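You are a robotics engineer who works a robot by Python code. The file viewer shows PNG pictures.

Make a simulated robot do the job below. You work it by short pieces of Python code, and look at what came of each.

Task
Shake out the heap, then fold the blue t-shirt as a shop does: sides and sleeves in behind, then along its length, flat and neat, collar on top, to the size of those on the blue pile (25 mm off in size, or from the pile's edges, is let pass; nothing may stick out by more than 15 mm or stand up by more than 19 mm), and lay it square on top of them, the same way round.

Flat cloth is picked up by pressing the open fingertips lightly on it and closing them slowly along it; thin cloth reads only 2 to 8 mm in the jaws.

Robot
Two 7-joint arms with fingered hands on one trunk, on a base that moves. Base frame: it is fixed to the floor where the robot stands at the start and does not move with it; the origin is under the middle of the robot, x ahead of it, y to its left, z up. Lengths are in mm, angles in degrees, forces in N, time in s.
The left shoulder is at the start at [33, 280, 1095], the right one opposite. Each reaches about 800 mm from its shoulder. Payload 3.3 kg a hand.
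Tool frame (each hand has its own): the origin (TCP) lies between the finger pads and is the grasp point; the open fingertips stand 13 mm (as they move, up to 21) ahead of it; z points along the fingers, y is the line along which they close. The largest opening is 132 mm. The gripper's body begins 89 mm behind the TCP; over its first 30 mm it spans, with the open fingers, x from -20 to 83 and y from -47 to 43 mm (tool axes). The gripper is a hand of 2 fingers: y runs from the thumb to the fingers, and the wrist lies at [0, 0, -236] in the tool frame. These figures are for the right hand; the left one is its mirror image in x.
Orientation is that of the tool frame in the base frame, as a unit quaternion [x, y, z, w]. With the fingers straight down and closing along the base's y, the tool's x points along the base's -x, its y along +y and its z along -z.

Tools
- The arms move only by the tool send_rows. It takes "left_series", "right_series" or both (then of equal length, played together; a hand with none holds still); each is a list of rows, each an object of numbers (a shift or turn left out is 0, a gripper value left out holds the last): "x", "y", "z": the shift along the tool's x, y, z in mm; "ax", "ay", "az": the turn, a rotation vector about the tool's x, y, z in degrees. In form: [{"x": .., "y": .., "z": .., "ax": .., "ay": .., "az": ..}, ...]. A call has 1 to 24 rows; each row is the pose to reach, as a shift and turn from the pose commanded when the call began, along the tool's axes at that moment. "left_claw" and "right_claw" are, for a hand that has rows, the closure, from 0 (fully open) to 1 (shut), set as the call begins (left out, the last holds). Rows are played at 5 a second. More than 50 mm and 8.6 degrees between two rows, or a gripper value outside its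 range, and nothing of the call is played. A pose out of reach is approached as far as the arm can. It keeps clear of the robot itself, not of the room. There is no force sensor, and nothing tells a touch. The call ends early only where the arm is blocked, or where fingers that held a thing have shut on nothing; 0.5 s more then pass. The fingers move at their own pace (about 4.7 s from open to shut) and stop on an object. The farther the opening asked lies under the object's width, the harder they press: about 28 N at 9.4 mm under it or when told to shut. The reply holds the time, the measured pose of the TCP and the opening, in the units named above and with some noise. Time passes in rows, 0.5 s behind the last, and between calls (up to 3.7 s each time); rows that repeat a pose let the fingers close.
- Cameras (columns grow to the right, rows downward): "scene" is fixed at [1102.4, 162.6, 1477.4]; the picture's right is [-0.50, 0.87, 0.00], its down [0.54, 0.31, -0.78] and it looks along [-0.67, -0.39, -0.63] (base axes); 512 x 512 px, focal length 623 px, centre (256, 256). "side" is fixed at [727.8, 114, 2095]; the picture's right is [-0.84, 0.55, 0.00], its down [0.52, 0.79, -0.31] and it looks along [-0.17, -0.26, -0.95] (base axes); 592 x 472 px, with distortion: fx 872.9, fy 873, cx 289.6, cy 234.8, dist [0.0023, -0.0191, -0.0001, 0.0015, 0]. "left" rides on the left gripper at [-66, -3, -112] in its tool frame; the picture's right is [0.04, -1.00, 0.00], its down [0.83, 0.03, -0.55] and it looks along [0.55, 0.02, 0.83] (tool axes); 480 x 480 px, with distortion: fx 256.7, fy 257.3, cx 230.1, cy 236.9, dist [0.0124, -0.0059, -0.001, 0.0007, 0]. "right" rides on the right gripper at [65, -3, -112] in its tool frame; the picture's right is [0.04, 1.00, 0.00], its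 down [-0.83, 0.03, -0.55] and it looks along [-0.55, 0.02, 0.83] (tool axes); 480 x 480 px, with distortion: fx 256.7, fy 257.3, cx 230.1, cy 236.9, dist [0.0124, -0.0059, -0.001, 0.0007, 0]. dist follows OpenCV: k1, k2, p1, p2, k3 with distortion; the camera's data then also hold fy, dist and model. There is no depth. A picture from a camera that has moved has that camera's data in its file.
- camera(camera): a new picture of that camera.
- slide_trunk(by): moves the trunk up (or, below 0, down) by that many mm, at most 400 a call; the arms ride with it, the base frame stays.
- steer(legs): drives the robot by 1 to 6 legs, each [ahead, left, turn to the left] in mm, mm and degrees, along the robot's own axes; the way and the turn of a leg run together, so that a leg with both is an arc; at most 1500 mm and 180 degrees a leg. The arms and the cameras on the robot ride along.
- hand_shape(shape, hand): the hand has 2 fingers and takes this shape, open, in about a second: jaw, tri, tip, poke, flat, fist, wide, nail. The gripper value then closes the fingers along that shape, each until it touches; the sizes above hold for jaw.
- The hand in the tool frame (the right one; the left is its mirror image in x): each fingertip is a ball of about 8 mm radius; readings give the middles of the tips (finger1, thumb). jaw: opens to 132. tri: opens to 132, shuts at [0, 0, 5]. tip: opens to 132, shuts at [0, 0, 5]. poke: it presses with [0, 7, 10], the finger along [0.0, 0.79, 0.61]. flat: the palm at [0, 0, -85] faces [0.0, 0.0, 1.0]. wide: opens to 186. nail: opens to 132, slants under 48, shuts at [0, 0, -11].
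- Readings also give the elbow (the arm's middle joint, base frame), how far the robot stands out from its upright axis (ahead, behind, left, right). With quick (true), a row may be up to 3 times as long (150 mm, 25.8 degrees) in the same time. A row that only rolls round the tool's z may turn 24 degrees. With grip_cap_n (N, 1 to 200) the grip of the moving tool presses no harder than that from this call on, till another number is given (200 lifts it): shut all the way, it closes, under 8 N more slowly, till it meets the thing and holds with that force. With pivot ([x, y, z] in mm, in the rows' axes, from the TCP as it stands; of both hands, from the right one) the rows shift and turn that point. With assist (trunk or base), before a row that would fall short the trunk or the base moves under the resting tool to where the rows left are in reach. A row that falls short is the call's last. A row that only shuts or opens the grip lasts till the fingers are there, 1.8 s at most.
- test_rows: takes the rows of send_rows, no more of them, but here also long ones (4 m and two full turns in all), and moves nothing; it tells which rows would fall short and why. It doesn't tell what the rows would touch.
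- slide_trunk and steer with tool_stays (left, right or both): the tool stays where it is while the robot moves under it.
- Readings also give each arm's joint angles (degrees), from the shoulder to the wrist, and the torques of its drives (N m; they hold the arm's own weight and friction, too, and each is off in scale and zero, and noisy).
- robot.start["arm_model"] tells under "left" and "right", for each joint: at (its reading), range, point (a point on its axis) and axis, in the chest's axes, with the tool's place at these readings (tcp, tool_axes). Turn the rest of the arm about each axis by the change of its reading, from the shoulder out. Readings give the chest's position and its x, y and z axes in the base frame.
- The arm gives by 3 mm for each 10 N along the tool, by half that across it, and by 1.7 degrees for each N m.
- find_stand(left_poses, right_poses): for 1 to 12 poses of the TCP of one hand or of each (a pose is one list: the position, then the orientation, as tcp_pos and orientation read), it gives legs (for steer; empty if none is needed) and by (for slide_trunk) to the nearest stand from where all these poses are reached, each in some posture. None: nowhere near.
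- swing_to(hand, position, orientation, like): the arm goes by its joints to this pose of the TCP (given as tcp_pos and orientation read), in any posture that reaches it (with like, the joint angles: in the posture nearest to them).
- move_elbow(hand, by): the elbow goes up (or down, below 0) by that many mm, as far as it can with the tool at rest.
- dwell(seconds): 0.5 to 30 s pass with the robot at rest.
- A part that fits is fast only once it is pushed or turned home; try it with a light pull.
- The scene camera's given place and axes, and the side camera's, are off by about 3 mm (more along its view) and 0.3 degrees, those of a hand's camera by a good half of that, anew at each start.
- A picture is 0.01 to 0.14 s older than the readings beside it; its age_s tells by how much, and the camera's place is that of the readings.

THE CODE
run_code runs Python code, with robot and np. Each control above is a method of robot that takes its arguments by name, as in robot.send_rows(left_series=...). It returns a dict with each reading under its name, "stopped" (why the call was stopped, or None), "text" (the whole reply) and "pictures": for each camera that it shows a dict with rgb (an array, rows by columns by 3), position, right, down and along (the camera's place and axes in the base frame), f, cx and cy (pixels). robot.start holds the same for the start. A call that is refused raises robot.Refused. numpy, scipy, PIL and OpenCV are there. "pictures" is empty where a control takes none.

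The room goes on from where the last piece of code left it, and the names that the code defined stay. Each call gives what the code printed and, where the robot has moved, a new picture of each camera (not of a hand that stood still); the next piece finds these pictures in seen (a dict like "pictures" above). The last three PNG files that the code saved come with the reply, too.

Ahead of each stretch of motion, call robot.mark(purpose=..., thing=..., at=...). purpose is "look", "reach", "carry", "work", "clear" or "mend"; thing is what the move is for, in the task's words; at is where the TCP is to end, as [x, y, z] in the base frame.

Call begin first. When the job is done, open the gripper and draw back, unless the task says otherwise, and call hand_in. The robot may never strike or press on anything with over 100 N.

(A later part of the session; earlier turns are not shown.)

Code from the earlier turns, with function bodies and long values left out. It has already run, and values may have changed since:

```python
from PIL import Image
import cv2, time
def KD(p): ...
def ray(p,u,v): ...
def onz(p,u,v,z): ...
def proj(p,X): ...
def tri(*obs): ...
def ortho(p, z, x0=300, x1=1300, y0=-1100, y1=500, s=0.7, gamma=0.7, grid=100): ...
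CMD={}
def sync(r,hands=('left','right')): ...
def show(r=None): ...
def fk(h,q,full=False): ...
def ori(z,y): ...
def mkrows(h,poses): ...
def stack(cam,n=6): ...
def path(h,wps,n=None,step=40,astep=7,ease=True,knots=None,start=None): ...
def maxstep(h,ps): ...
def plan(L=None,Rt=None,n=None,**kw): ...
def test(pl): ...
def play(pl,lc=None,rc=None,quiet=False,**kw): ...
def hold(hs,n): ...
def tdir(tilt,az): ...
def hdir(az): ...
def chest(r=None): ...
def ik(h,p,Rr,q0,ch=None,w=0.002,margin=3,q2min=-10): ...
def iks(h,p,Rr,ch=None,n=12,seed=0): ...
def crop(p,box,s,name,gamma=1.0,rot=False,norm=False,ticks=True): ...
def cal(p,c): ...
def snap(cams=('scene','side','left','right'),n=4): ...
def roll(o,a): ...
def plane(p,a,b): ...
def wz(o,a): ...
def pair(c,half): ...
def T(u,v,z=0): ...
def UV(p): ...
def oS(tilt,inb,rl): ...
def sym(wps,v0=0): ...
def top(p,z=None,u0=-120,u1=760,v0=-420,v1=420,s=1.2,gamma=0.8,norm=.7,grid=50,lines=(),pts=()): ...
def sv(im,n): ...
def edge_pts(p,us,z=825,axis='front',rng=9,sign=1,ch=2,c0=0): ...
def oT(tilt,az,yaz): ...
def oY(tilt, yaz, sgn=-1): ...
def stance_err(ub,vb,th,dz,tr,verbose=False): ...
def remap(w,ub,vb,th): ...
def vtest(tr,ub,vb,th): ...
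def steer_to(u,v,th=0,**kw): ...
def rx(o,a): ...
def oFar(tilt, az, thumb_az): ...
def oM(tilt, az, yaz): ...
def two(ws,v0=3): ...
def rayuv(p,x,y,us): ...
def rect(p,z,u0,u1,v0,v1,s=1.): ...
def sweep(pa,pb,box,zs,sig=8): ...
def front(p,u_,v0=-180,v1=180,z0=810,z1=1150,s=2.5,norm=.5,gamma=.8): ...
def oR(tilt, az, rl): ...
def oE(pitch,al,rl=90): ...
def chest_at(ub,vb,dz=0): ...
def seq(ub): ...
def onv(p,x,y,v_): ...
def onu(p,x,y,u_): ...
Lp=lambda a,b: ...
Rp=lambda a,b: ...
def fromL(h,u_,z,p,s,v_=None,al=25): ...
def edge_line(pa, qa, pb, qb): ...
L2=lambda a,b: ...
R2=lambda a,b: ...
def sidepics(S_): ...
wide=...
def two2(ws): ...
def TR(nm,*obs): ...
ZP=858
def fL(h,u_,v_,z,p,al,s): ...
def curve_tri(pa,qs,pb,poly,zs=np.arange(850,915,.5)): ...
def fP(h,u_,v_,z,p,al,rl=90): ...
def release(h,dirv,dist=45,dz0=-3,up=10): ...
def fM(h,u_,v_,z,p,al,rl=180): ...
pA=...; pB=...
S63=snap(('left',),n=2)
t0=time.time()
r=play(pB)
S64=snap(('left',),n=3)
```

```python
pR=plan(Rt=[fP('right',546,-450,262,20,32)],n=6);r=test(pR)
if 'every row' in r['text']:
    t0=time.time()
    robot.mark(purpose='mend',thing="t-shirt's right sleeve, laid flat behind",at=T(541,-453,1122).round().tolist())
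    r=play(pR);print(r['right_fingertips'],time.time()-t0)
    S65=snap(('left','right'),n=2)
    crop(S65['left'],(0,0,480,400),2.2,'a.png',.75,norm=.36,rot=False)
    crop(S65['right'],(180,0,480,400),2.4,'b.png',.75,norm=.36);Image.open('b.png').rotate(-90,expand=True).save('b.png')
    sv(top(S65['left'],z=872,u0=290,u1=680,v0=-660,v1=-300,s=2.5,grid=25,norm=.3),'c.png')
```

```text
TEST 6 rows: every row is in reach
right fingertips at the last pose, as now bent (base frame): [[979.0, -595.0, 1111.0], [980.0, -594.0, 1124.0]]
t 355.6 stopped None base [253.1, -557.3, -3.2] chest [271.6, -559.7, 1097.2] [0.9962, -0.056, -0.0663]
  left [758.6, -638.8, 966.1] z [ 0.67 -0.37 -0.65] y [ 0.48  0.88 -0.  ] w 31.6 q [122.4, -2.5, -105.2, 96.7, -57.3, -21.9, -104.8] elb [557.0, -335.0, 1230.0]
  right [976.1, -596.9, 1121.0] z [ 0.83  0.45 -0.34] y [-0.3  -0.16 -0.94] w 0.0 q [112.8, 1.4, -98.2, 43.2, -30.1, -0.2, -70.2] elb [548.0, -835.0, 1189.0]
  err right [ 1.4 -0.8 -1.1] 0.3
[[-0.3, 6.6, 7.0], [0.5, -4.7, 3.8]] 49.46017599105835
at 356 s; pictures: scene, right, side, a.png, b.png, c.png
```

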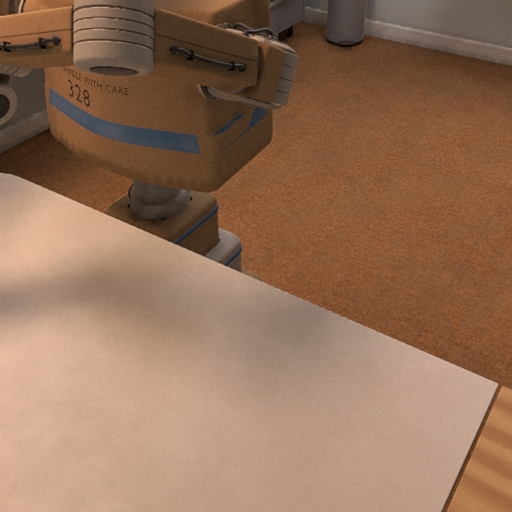

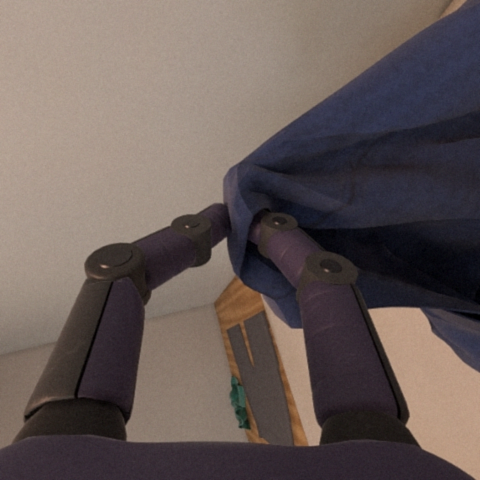

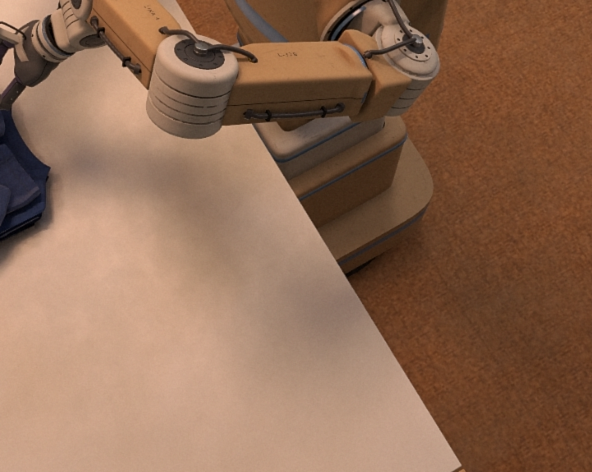

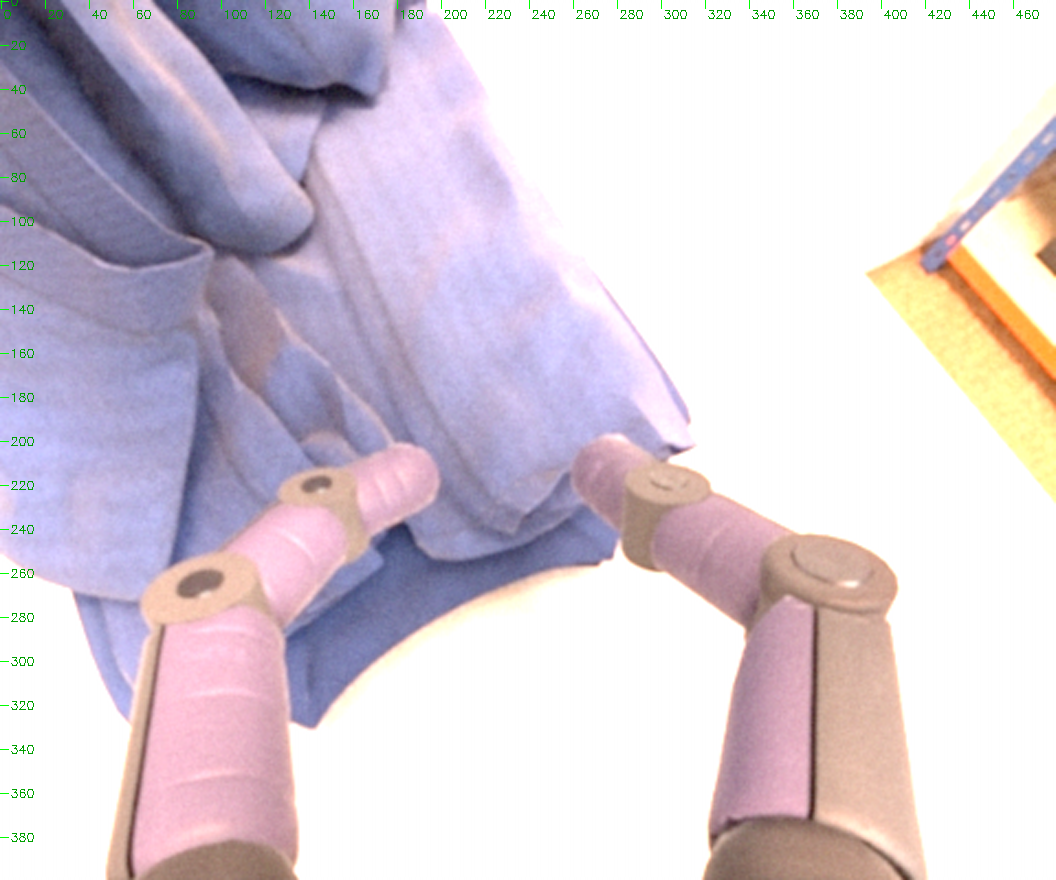

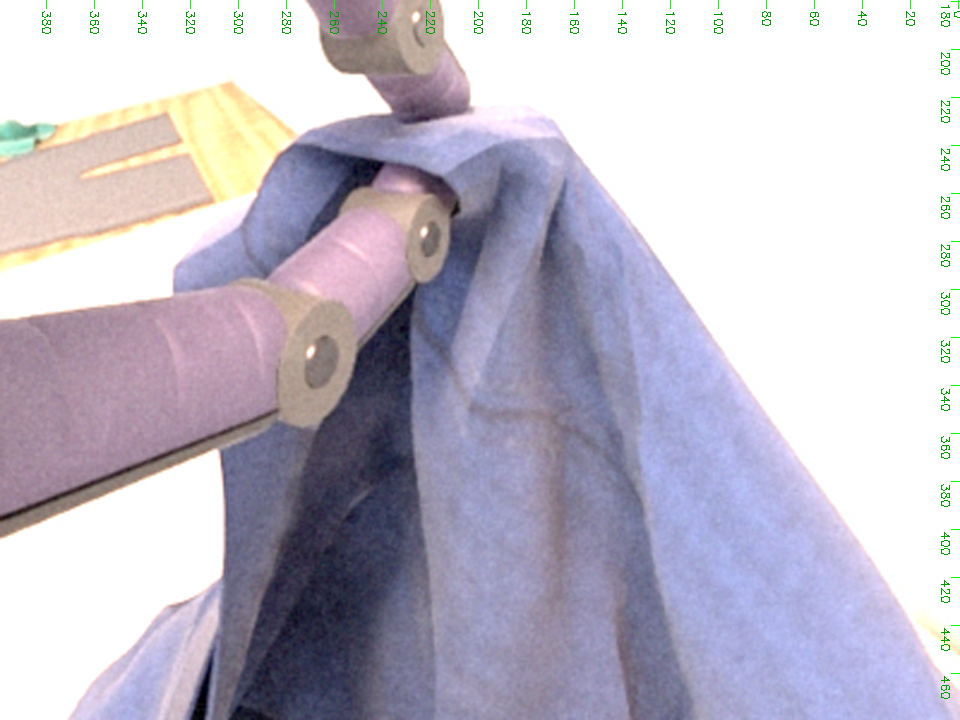

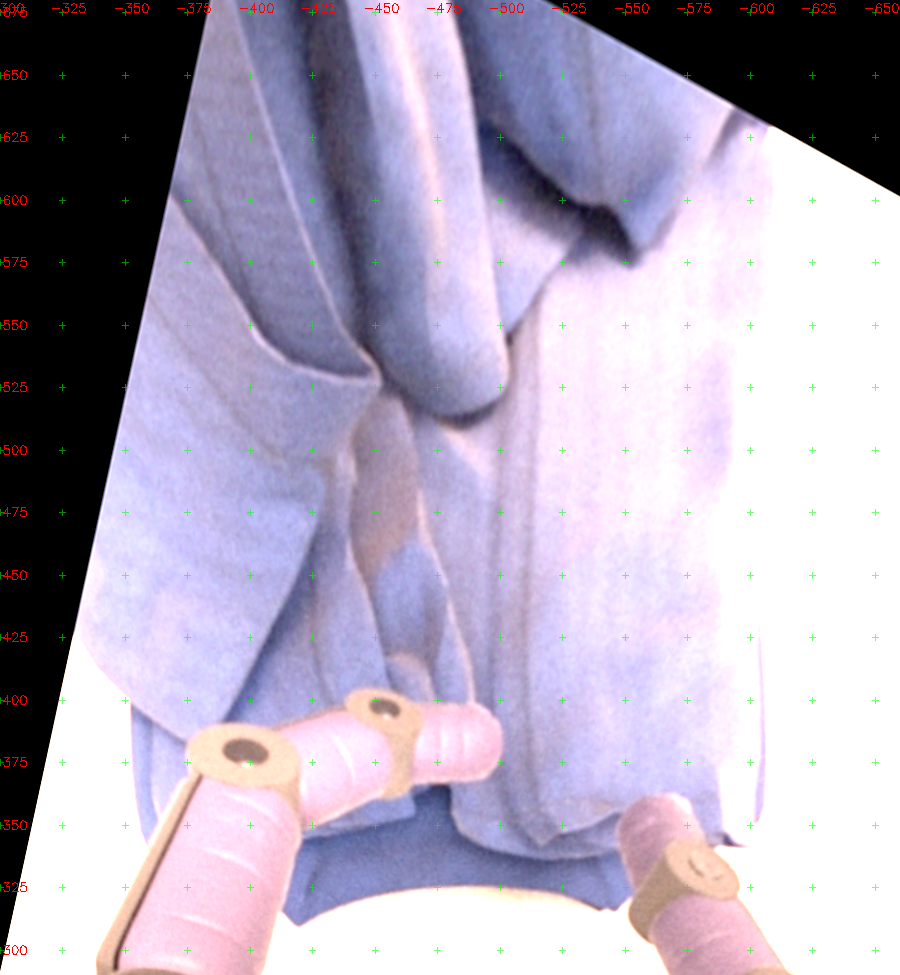

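```python
crop(S65['left'],(0,0,240,170),4.4,'a.png',.75,norm=.3)
for p_,al,rl in [(28,20,180),(24,14,180),(22,8,180),(40,30,90),(33,25,135)]:
    pl=plan(L=[fM('left',440,-520,60,p_,al,rl),fM('left',508,-520,32,p_,al,rl),fM('left',518,-455,32,p_,al,rl)],Rt=[fP('right',546,-450,260,20,32),fP('right',545,-451,254,20,32),fP('right',538,-456,240,22,32)],step=30)
    print(p_,al,rl);r=robot.test_rows(**{h+'_series':mkrows(h,p) for h,p in pl.items()});print(r['text'].split('left fingertips')[0][:400])
```

```text
28 20 180
every row is in reach

24 14 180
every row is in reach

22 8 180
left hand would fall short: row 7 (row 7: the arm would meet the robot's body; short by 9.0 mm and 0.0 degrees; another posture of the arm reaches the last pose; with assist the robot looks for a place from which the rows are in reach)

40 30 90
left hand would fall short: row 17, 18 (row 17: the arm would meet the robot's body; short by 16.0 mm and 0.0 degrees; another posture of the arm reaches the last pose; with assist the robot looks for a place from which the rows are in reach)

33 25 135
every row is in reach
at 356 s; pictures: scene, side, a.png
```

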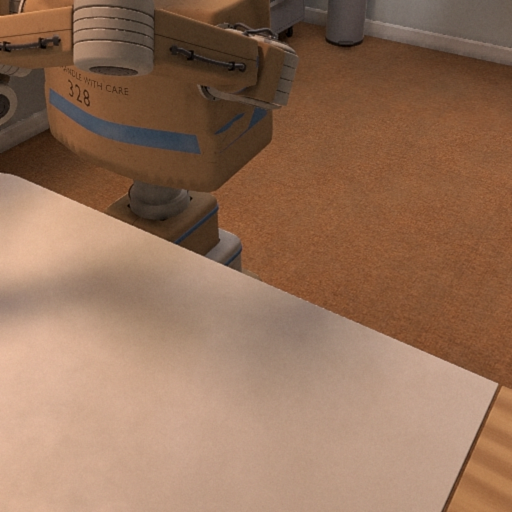

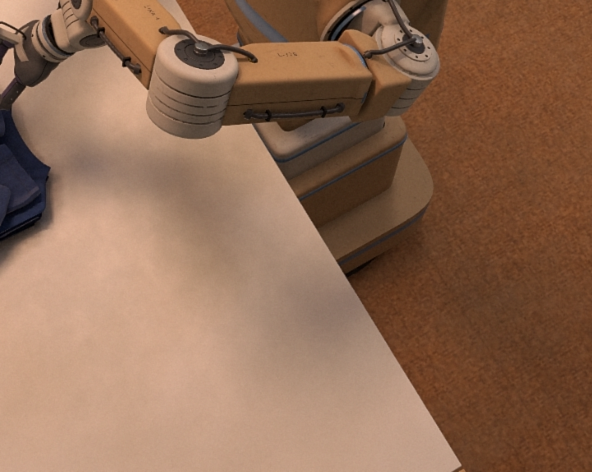

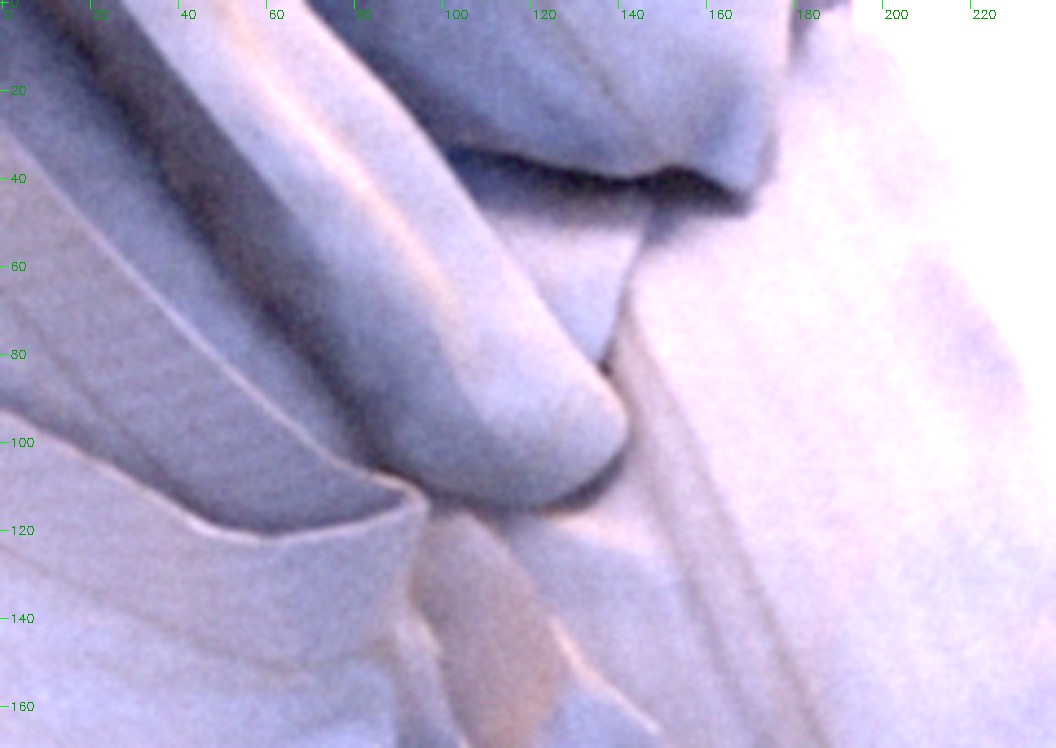

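```python
pA=plan(L=[fM('left',430,-530,62,30,19),fM('left',506,-524,31,26,16)],Rt=[fP('right',546,-450,260,20,32),fP('right',545,-450,252,20,32)],step=26)
st={h:pA[h][-1] for h in pA}
pB={'left':path('left',[fM('left',514,-490,31,26,16),fM('left',520,-452,31,26,16)],n=7,start=st['left']),'right':path('right',[fP('right',541,-450,246,21,32),fP('right',533,-452,236,22,32)],n=7,start=st['right'])}
r=test({h:pA[h]+pB[h] for h in pA})
if 'every row' in r['text']:
    t0=time.time();r=play(pA,lc=.88,quiet=True)
    S66=snap(('left',),n=1);crop(S66['left'],(0,0,480,400),2,'b.png',.75,norm=.33)
    r=play(pB);print(r['right_fingertips'],time.time()-t0)
    S67=snap(('left',),n=2);crop(S67['left'],(0,0,480,400),2,'a.png',.75,norm=.33)
```

```text
TEST 17 rows: every row is in reach
left fingertips at the last pose, as now bent (base frame): [[963.0, -572.0, 889.0], [946.0, -617.0, 889.0]]
right fingertips at the last pose, as now bent (base frame): [[966.0, -596.0, 1086.0], [967.0, -596.0, 1098.0]]
t 361.9 stopped None base [253.1, -557.3, -3.2] chest [272.3, -559.7, 1095.0] [0.9961, -0.056, -0.0678]
  left [950.5, -593.3, 891.2] z [ 0.85 -0.3  -0.44] y [0.34 0.94 0.  ] w 15.7 q [98.0, -2.3, -116.7, 57.7, -23.4, -28.8, -139.3] elb [590.0, -333.0, 1104.0]
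  right [962.4, -598.4, 1095.5] z [ 0.81  0.44 -0.37] y [-0.33 -0.18 -0.93] w 0.0 q [112.1, 5.0, -97.7, 52.0, -31.8, -4.6, -68.5] elb [549.0, -853.0, 1184.0]
  err left [ 1.1 -1.   0. ] 0.2
  err right [ 0.7 -1.2 -0.7] 0.2
[[-0.3, 6.6, 7.0], [0.5, -4.7, 3.8]] 141.28248596191406
at 362 s; pictures: scene, right, left, side, b.png, a.png
```

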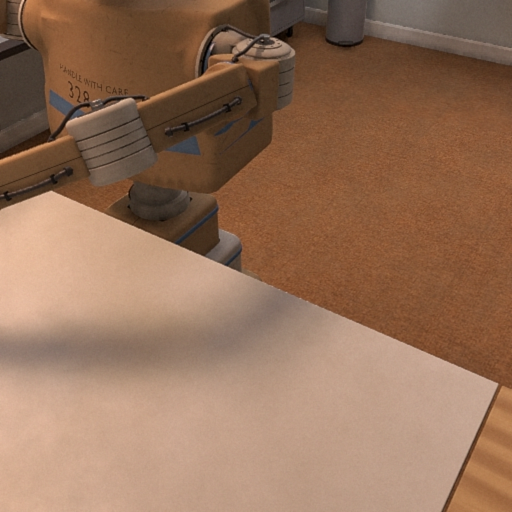

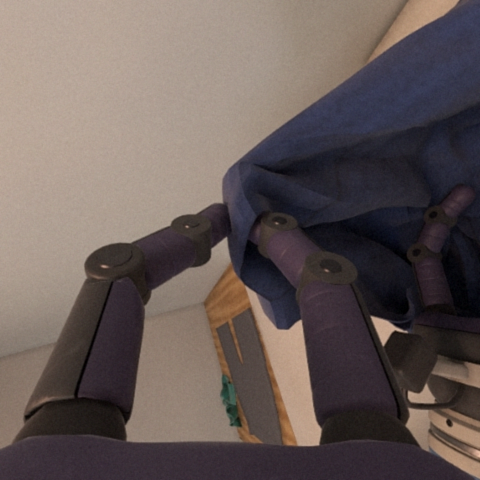

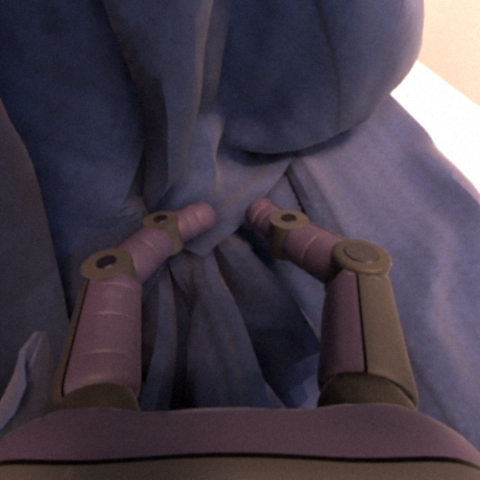

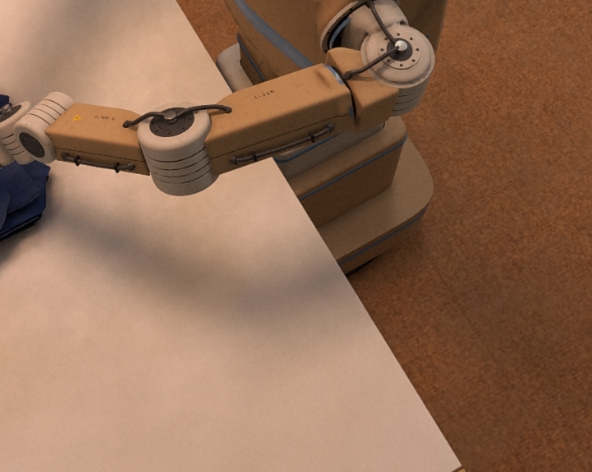

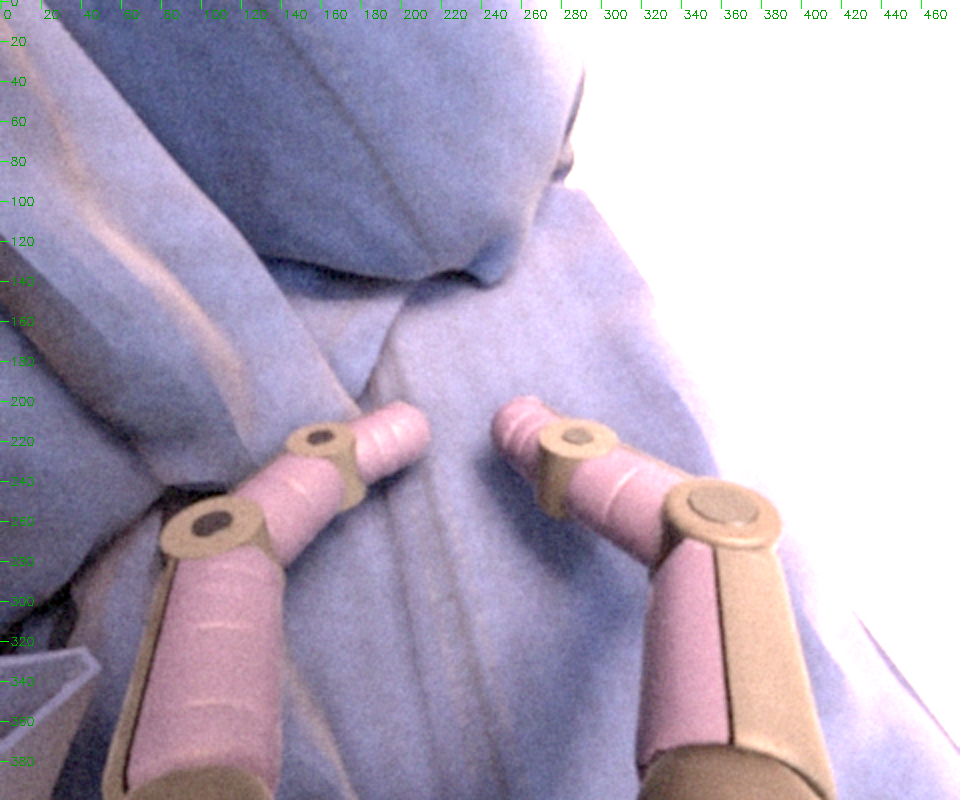

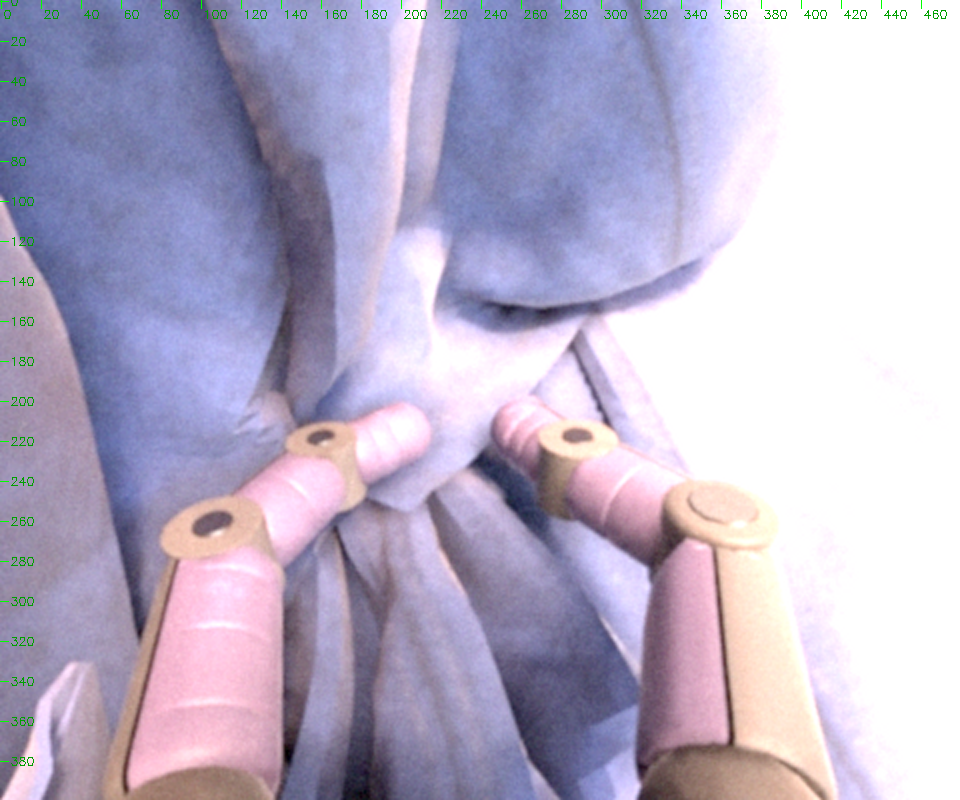

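```python
import inspect
show()
S=snap(['left','right'],3)
wide(S)
```

```text
t 361.9 stopped None base [253.1, -557.3, -3.2] chest [272.3, -559.7, 1095.0] [0.9961, -0.056, -0.0678]
  left [950.5, -593.3, 891.2] z [ 0.85 -0.3  -0.44] y [0.34 0.94 0.  ] w 15.7 q [98.0, -2.3, -116.7, 57.7, -23.4, -28.8, -139.3] elb [590.0, -333.0, 1104.0]
  right [962.4, -598.4, 1095.5] z [ 0.81  0.44 -0.37] y [-0.33 -0.18 -0.93] w 0.0 q [112.1, 5.0, -97.7, 52.0, -31.8, -4.6, -68.5] elb [549.0, -853.0, 1184.0]
at 362 s; pictures: a.png, b.png
```

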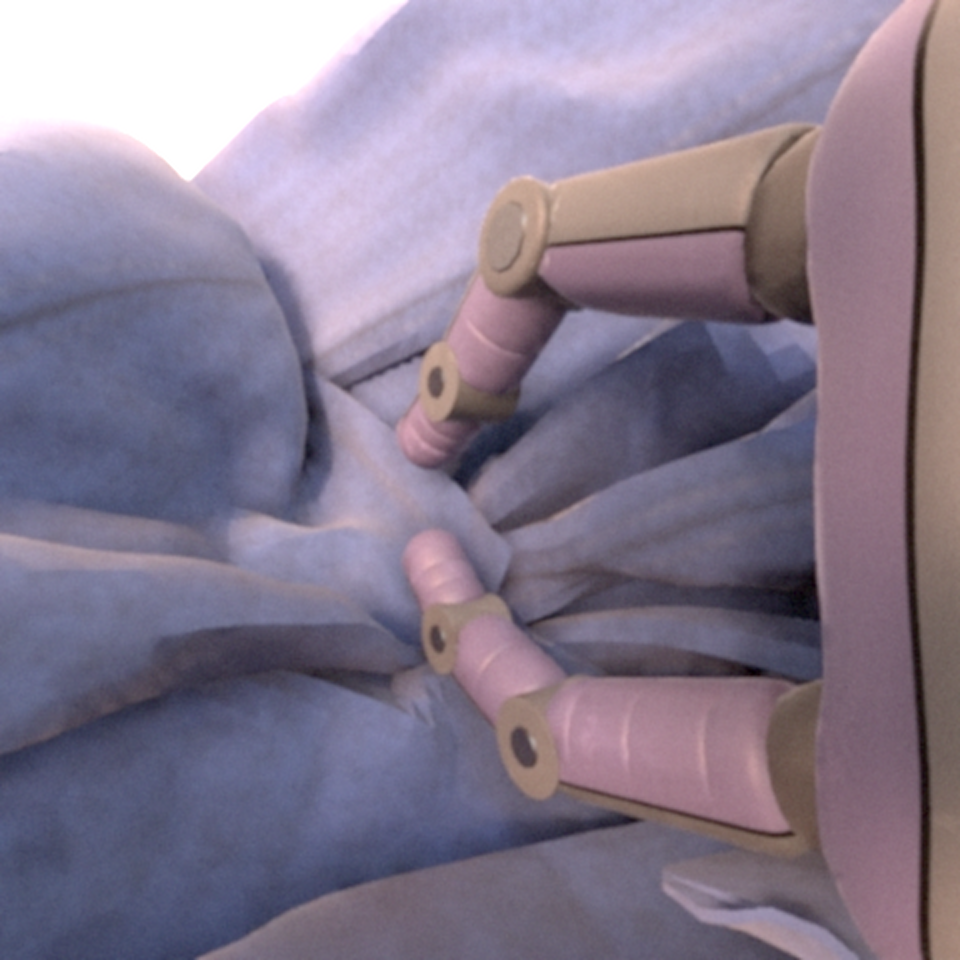

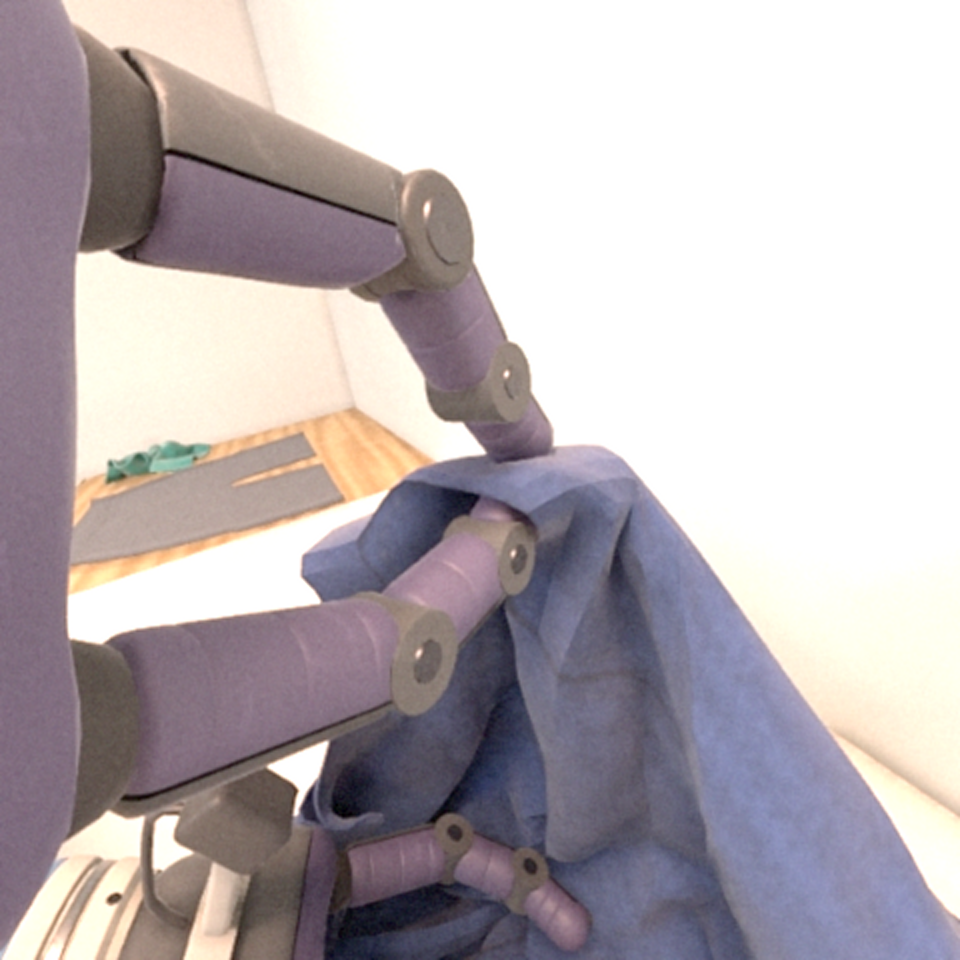

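```python
def up(p,nm,nr=.6,k=0,f=2):
    im=np.rot90(p['rgb'],k).astype(np.float32)/255/nr
    Image.fromarray((255*cv2.resize(im.clip(0,1)**.7,None,fx=f,fy=f,interpolation=cv2.INTER_CUBIC).clip(0,1)).astype(np.uint8)).save(nm)
up(S['left'],'a.png',.6)
print(UV(CMD['left'][0]),UV(CMD['right'][0]))
pl=plan(L=[fM('left',495,-458,46,26,16),fM('left',420,-468,75,28,16),fM('left',330,-470,110,32,14)],step=35)
r=test(pl);print(len(pl['left']),r['text'][:300])
```

```text
[ 515.68011855 -450.76129393  891.19185573] [ 528.28222098 -454.94799552 1096.24763956]
TEST 8 rows: every row is in reach
left fingertips at the last pose, as now bent (base frame): [[769.0, -585.0, 967.0], [759.0, -616.0, 967.0]]
8 every row is in reach
left fingertips at the last pose, as now bent (base frame): [[769.0, -585.0, 967.0], [759.0, -616.0, 967.0]]
at 362 s; pictures: scene, side, a.png
```

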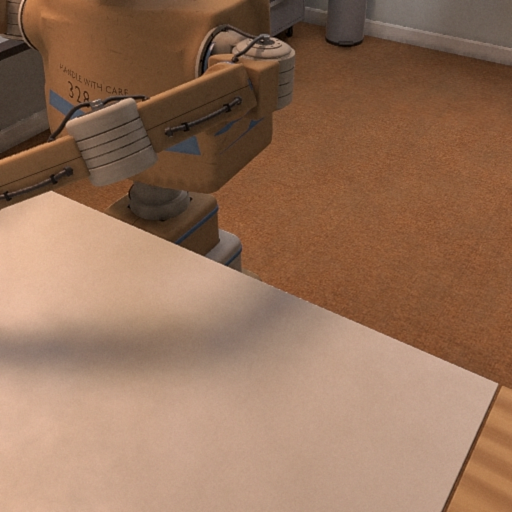

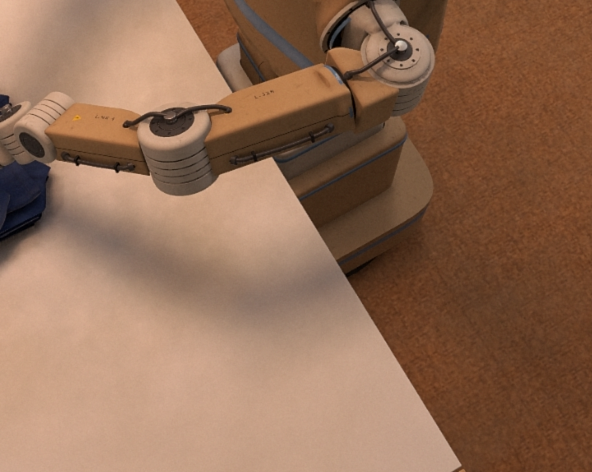

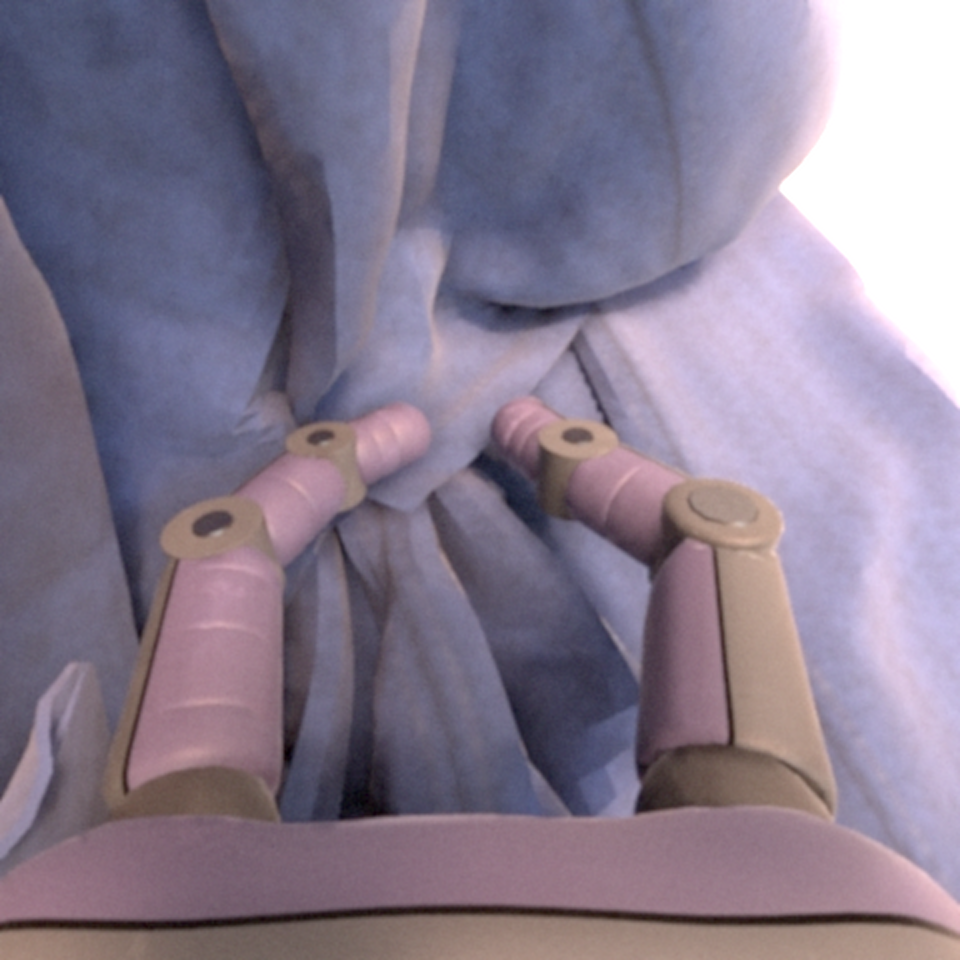

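```python
robot.mark(purpose='clear',thing='blue t-shirt',at=[float(x) for x in pl['left'][-1][0]])
r=play(pl)
S=snap(['left','right'],3)
wide(S);up(S['left'],'a.png',.6)
```

```text
t 364.3 stopped None base [253.1, -557.3, -3.2] chest [271.3, -559.7, 1098.2] [0.9963, -0.056, -0.0657]
  left [759.8, -599.2, 971.0] z [ 0.81 -0.26 -0.53] y [ 0.3   0.95 -0.  ] w 15.7 q [117.6, -3.6, -100.6, 104.2, -76.9, -38.0, -84.7] elb [565.0, -341.0, 1211.0]
  right [962.8, -597.9, 1095.3] z [ 0.81  0.44 -0.38] y [-0.33 -0.18 -0.93] w 0.0 q [111.6, 4.8, -97.9, 51.5, -31.4, -4.5, -68.7] elb [549.0, -852.0, 1185.0]
  err left [ 1.  -0.7  0.4] 0.2
at 365 s; pictures: scene, left, side, b.png, a.png
```

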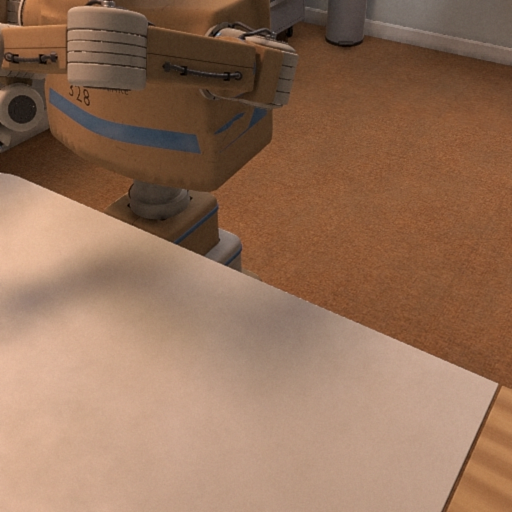

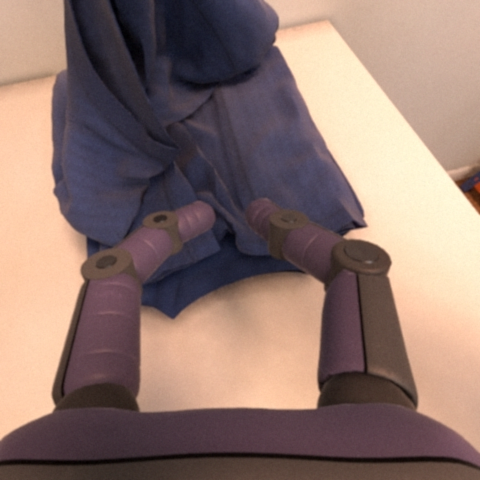

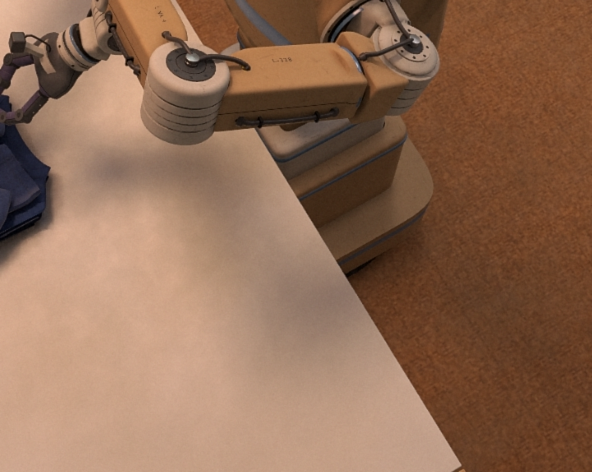

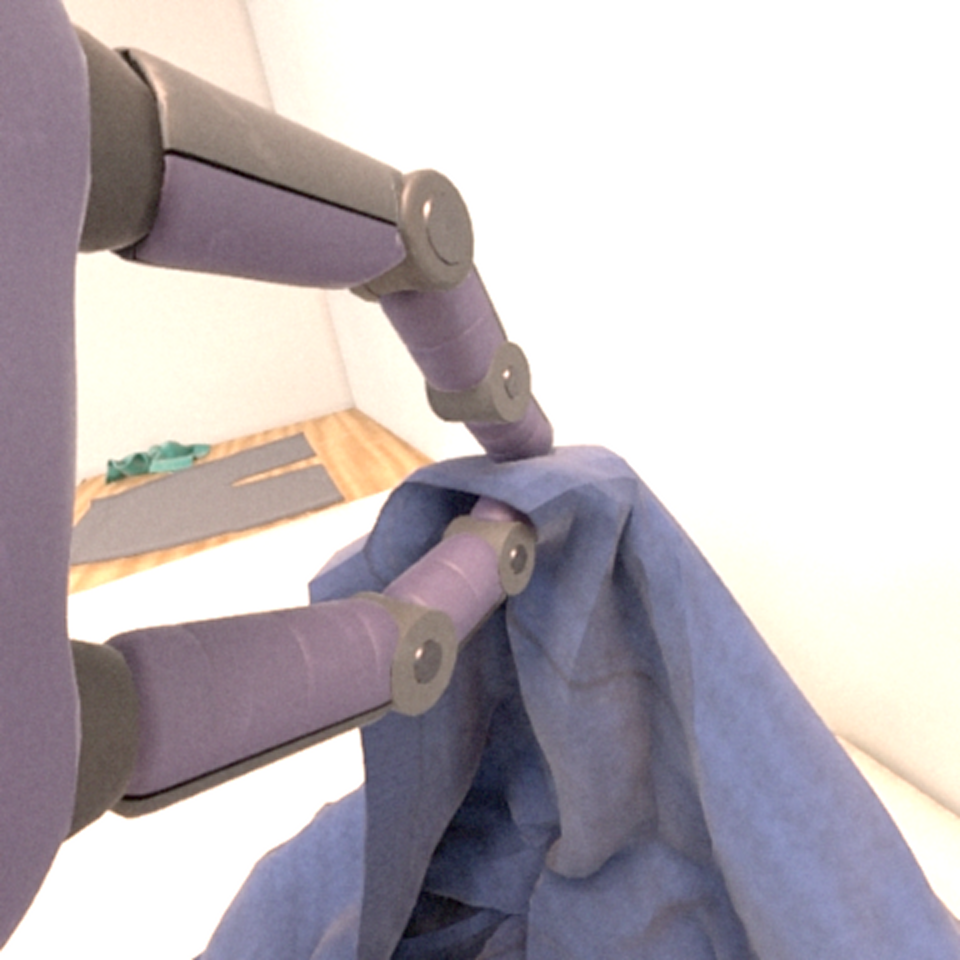

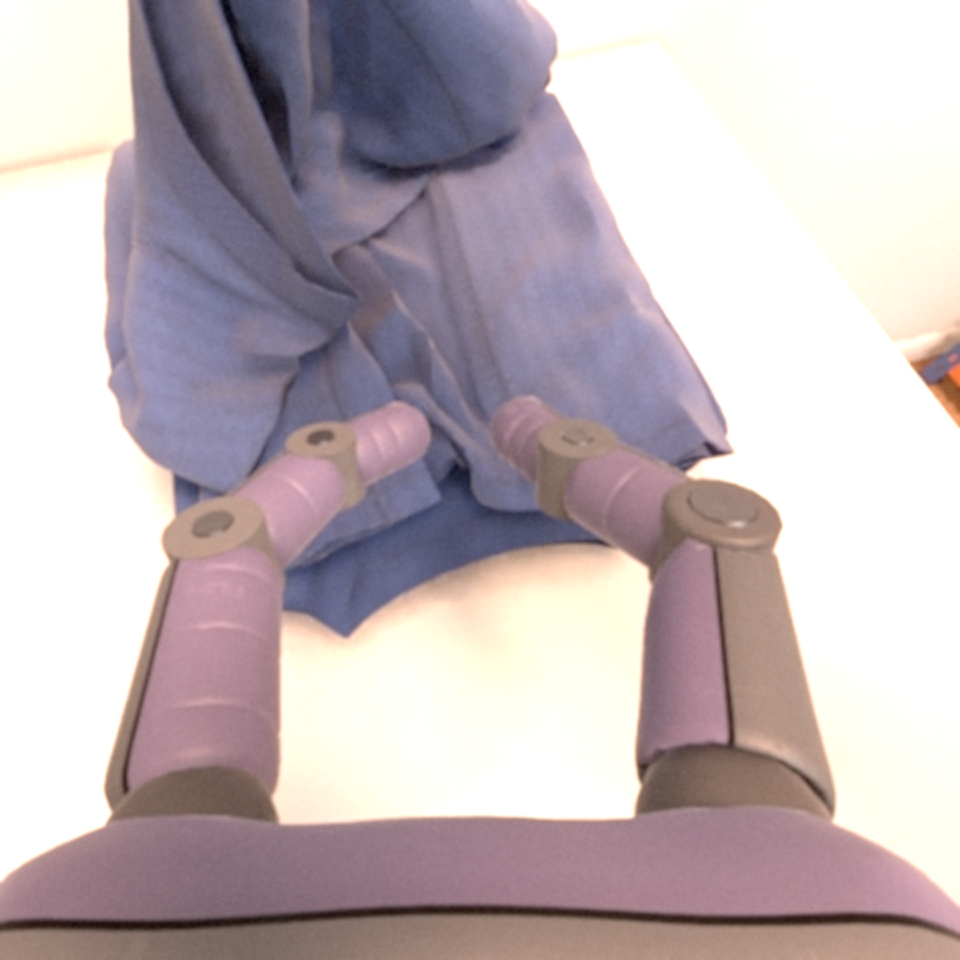

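```python
S=snap(['left','right','side'],6)
SA=S
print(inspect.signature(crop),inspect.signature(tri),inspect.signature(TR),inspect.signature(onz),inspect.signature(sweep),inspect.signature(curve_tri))
def cr(p,x0,y0,x1,y1,nm,nr=.5,f=4,g=.7,step=20):
    im=p['rgb'][y0:y1,x0:x1].astype(np.float32)/255/nr
    im=np.ascontiguousarray((255*cv2.resize(im.clip(0,1)**g,None,fx=f,fy=f,interpolation=cv2.INTER_CUBIC).clip(0,1)).astype(np.uint8))
    for x in range(int(np.ceil(x0/step)*step),x1,step):
        cv2.line(im,(int((x-x0+.5)*f),0),(int((x-x0+.5)*f),8),(255,0,0),1);cv2.putText(im,str(x),(int((x-x0)*f)-12,22),0,.42,(255,0,0),1)
    for y in range(int(np.ceil(y0/step)*step),y1,step):
        cv2.line(im,(0,int((y-y0+.5)*f)),(8,int((y-y0+.5)*f)),(255,0,0),1);cv2.putText(im,str(y),(10,int((y-y0)*f)+6),0,.42,(255,0,0),1)
    Image.fromarray(im).save(nm)
cr(S['left'],30,0,290,280,'a.png',.5,4)
cr(S['side'],0,90,110,270,'b.png',.45,6)
```

```text
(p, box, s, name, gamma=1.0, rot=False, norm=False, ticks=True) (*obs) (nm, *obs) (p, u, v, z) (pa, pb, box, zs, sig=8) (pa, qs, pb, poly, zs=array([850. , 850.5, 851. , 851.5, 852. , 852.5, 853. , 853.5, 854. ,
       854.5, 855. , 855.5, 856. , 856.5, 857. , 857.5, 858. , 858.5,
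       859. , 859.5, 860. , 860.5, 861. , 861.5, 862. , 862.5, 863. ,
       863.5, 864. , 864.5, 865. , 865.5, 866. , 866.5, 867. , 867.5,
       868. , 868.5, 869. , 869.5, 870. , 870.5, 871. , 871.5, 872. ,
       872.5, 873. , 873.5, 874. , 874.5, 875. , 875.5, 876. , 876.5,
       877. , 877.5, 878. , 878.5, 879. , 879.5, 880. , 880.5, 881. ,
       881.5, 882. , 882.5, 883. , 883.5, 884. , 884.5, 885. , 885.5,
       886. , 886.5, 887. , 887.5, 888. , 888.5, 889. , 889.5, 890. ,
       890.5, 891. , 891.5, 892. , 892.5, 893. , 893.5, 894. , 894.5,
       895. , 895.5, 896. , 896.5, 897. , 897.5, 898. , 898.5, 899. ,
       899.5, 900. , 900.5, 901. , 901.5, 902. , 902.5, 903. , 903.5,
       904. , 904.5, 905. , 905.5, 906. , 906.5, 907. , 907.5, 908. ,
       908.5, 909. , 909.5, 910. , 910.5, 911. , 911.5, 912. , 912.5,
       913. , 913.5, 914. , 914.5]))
at 365 s; pictures: a.png, b.png
```

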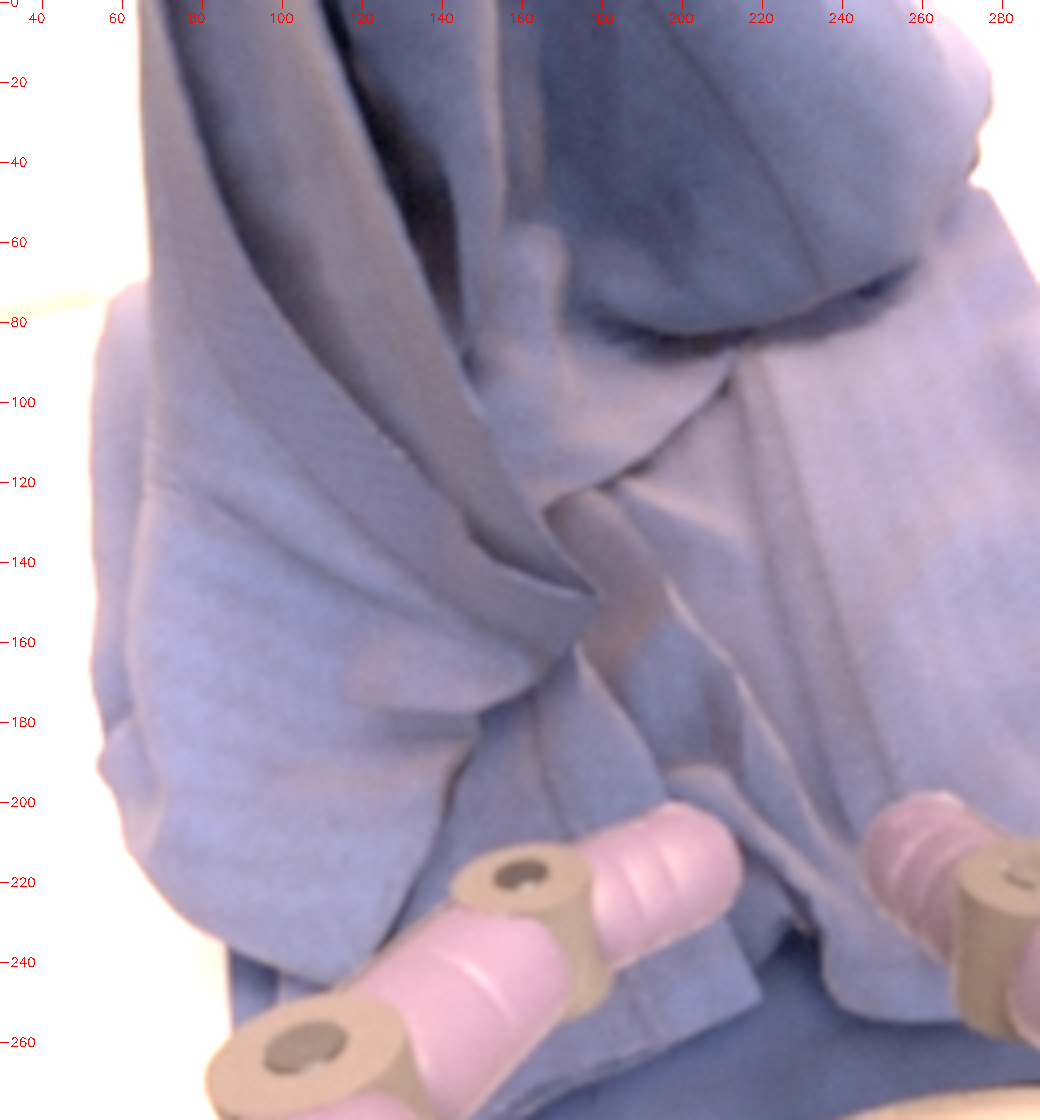

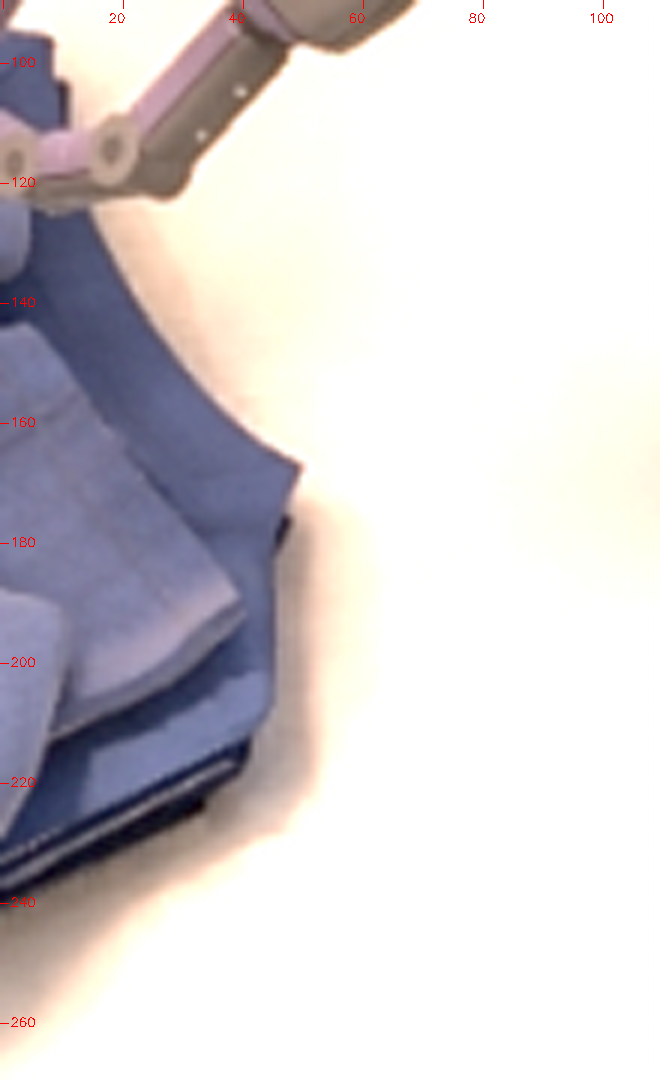

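```python
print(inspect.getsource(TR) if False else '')
TR('corner',(S['left'],116,245),(S['side'],10,192))
TR('hemflap',(S['left'],219,249),(S['side'],4,144))
TR('pile tip',(S['left'],173,317),(S['side'],50,167))
for nm,px in (('corner',(116,245)),('edge1',(135,215)),('edge2',(147,182)),('neck',(172,162)),('tip',(178,149)),('out1',(85,235)),('out2',(62,212)),('out3',(55,190)),('out4',(53,160)),('out5',(53,100))):
    print(nm,[ (z,UV(onz(S['left'],*px,ZP+z)).round(0)[:2].tolist()) for z in (15,25,35,45)])
sv(top(S['left'],z=ZP+20,u0=280,u1=700,v0=-650,v1=-280,s=2.4,norm=.5,lines=(-339,-610)),'a.png') if 'sv' in globals() else None
```

```text
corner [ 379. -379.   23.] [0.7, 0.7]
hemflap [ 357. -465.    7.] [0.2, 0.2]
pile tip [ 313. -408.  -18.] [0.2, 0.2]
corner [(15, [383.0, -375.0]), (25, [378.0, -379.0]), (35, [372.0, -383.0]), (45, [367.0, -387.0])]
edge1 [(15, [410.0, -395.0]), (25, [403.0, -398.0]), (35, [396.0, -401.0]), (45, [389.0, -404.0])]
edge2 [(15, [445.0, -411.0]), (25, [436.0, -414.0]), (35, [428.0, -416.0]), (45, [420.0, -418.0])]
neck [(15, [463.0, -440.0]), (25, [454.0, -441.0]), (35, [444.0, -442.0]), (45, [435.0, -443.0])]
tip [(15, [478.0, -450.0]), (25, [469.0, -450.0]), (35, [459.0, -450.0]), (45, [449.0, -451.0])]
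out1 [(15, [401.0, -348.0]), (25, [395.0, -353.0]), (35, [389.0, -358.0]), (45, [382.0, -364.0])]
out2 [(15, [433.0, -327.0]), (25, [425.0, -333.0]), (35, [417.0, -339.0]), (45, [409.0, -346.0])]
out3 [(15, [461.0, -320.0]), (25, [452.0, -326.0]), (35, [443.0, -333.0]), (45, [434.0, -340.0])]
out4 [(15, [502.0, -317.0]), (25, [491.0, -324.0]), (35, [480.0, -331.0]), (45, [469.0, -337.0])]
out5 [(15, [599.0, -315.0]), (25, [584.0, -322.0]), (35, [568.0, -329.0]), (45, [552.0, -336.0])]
at 365 s; pictures: a.png
```

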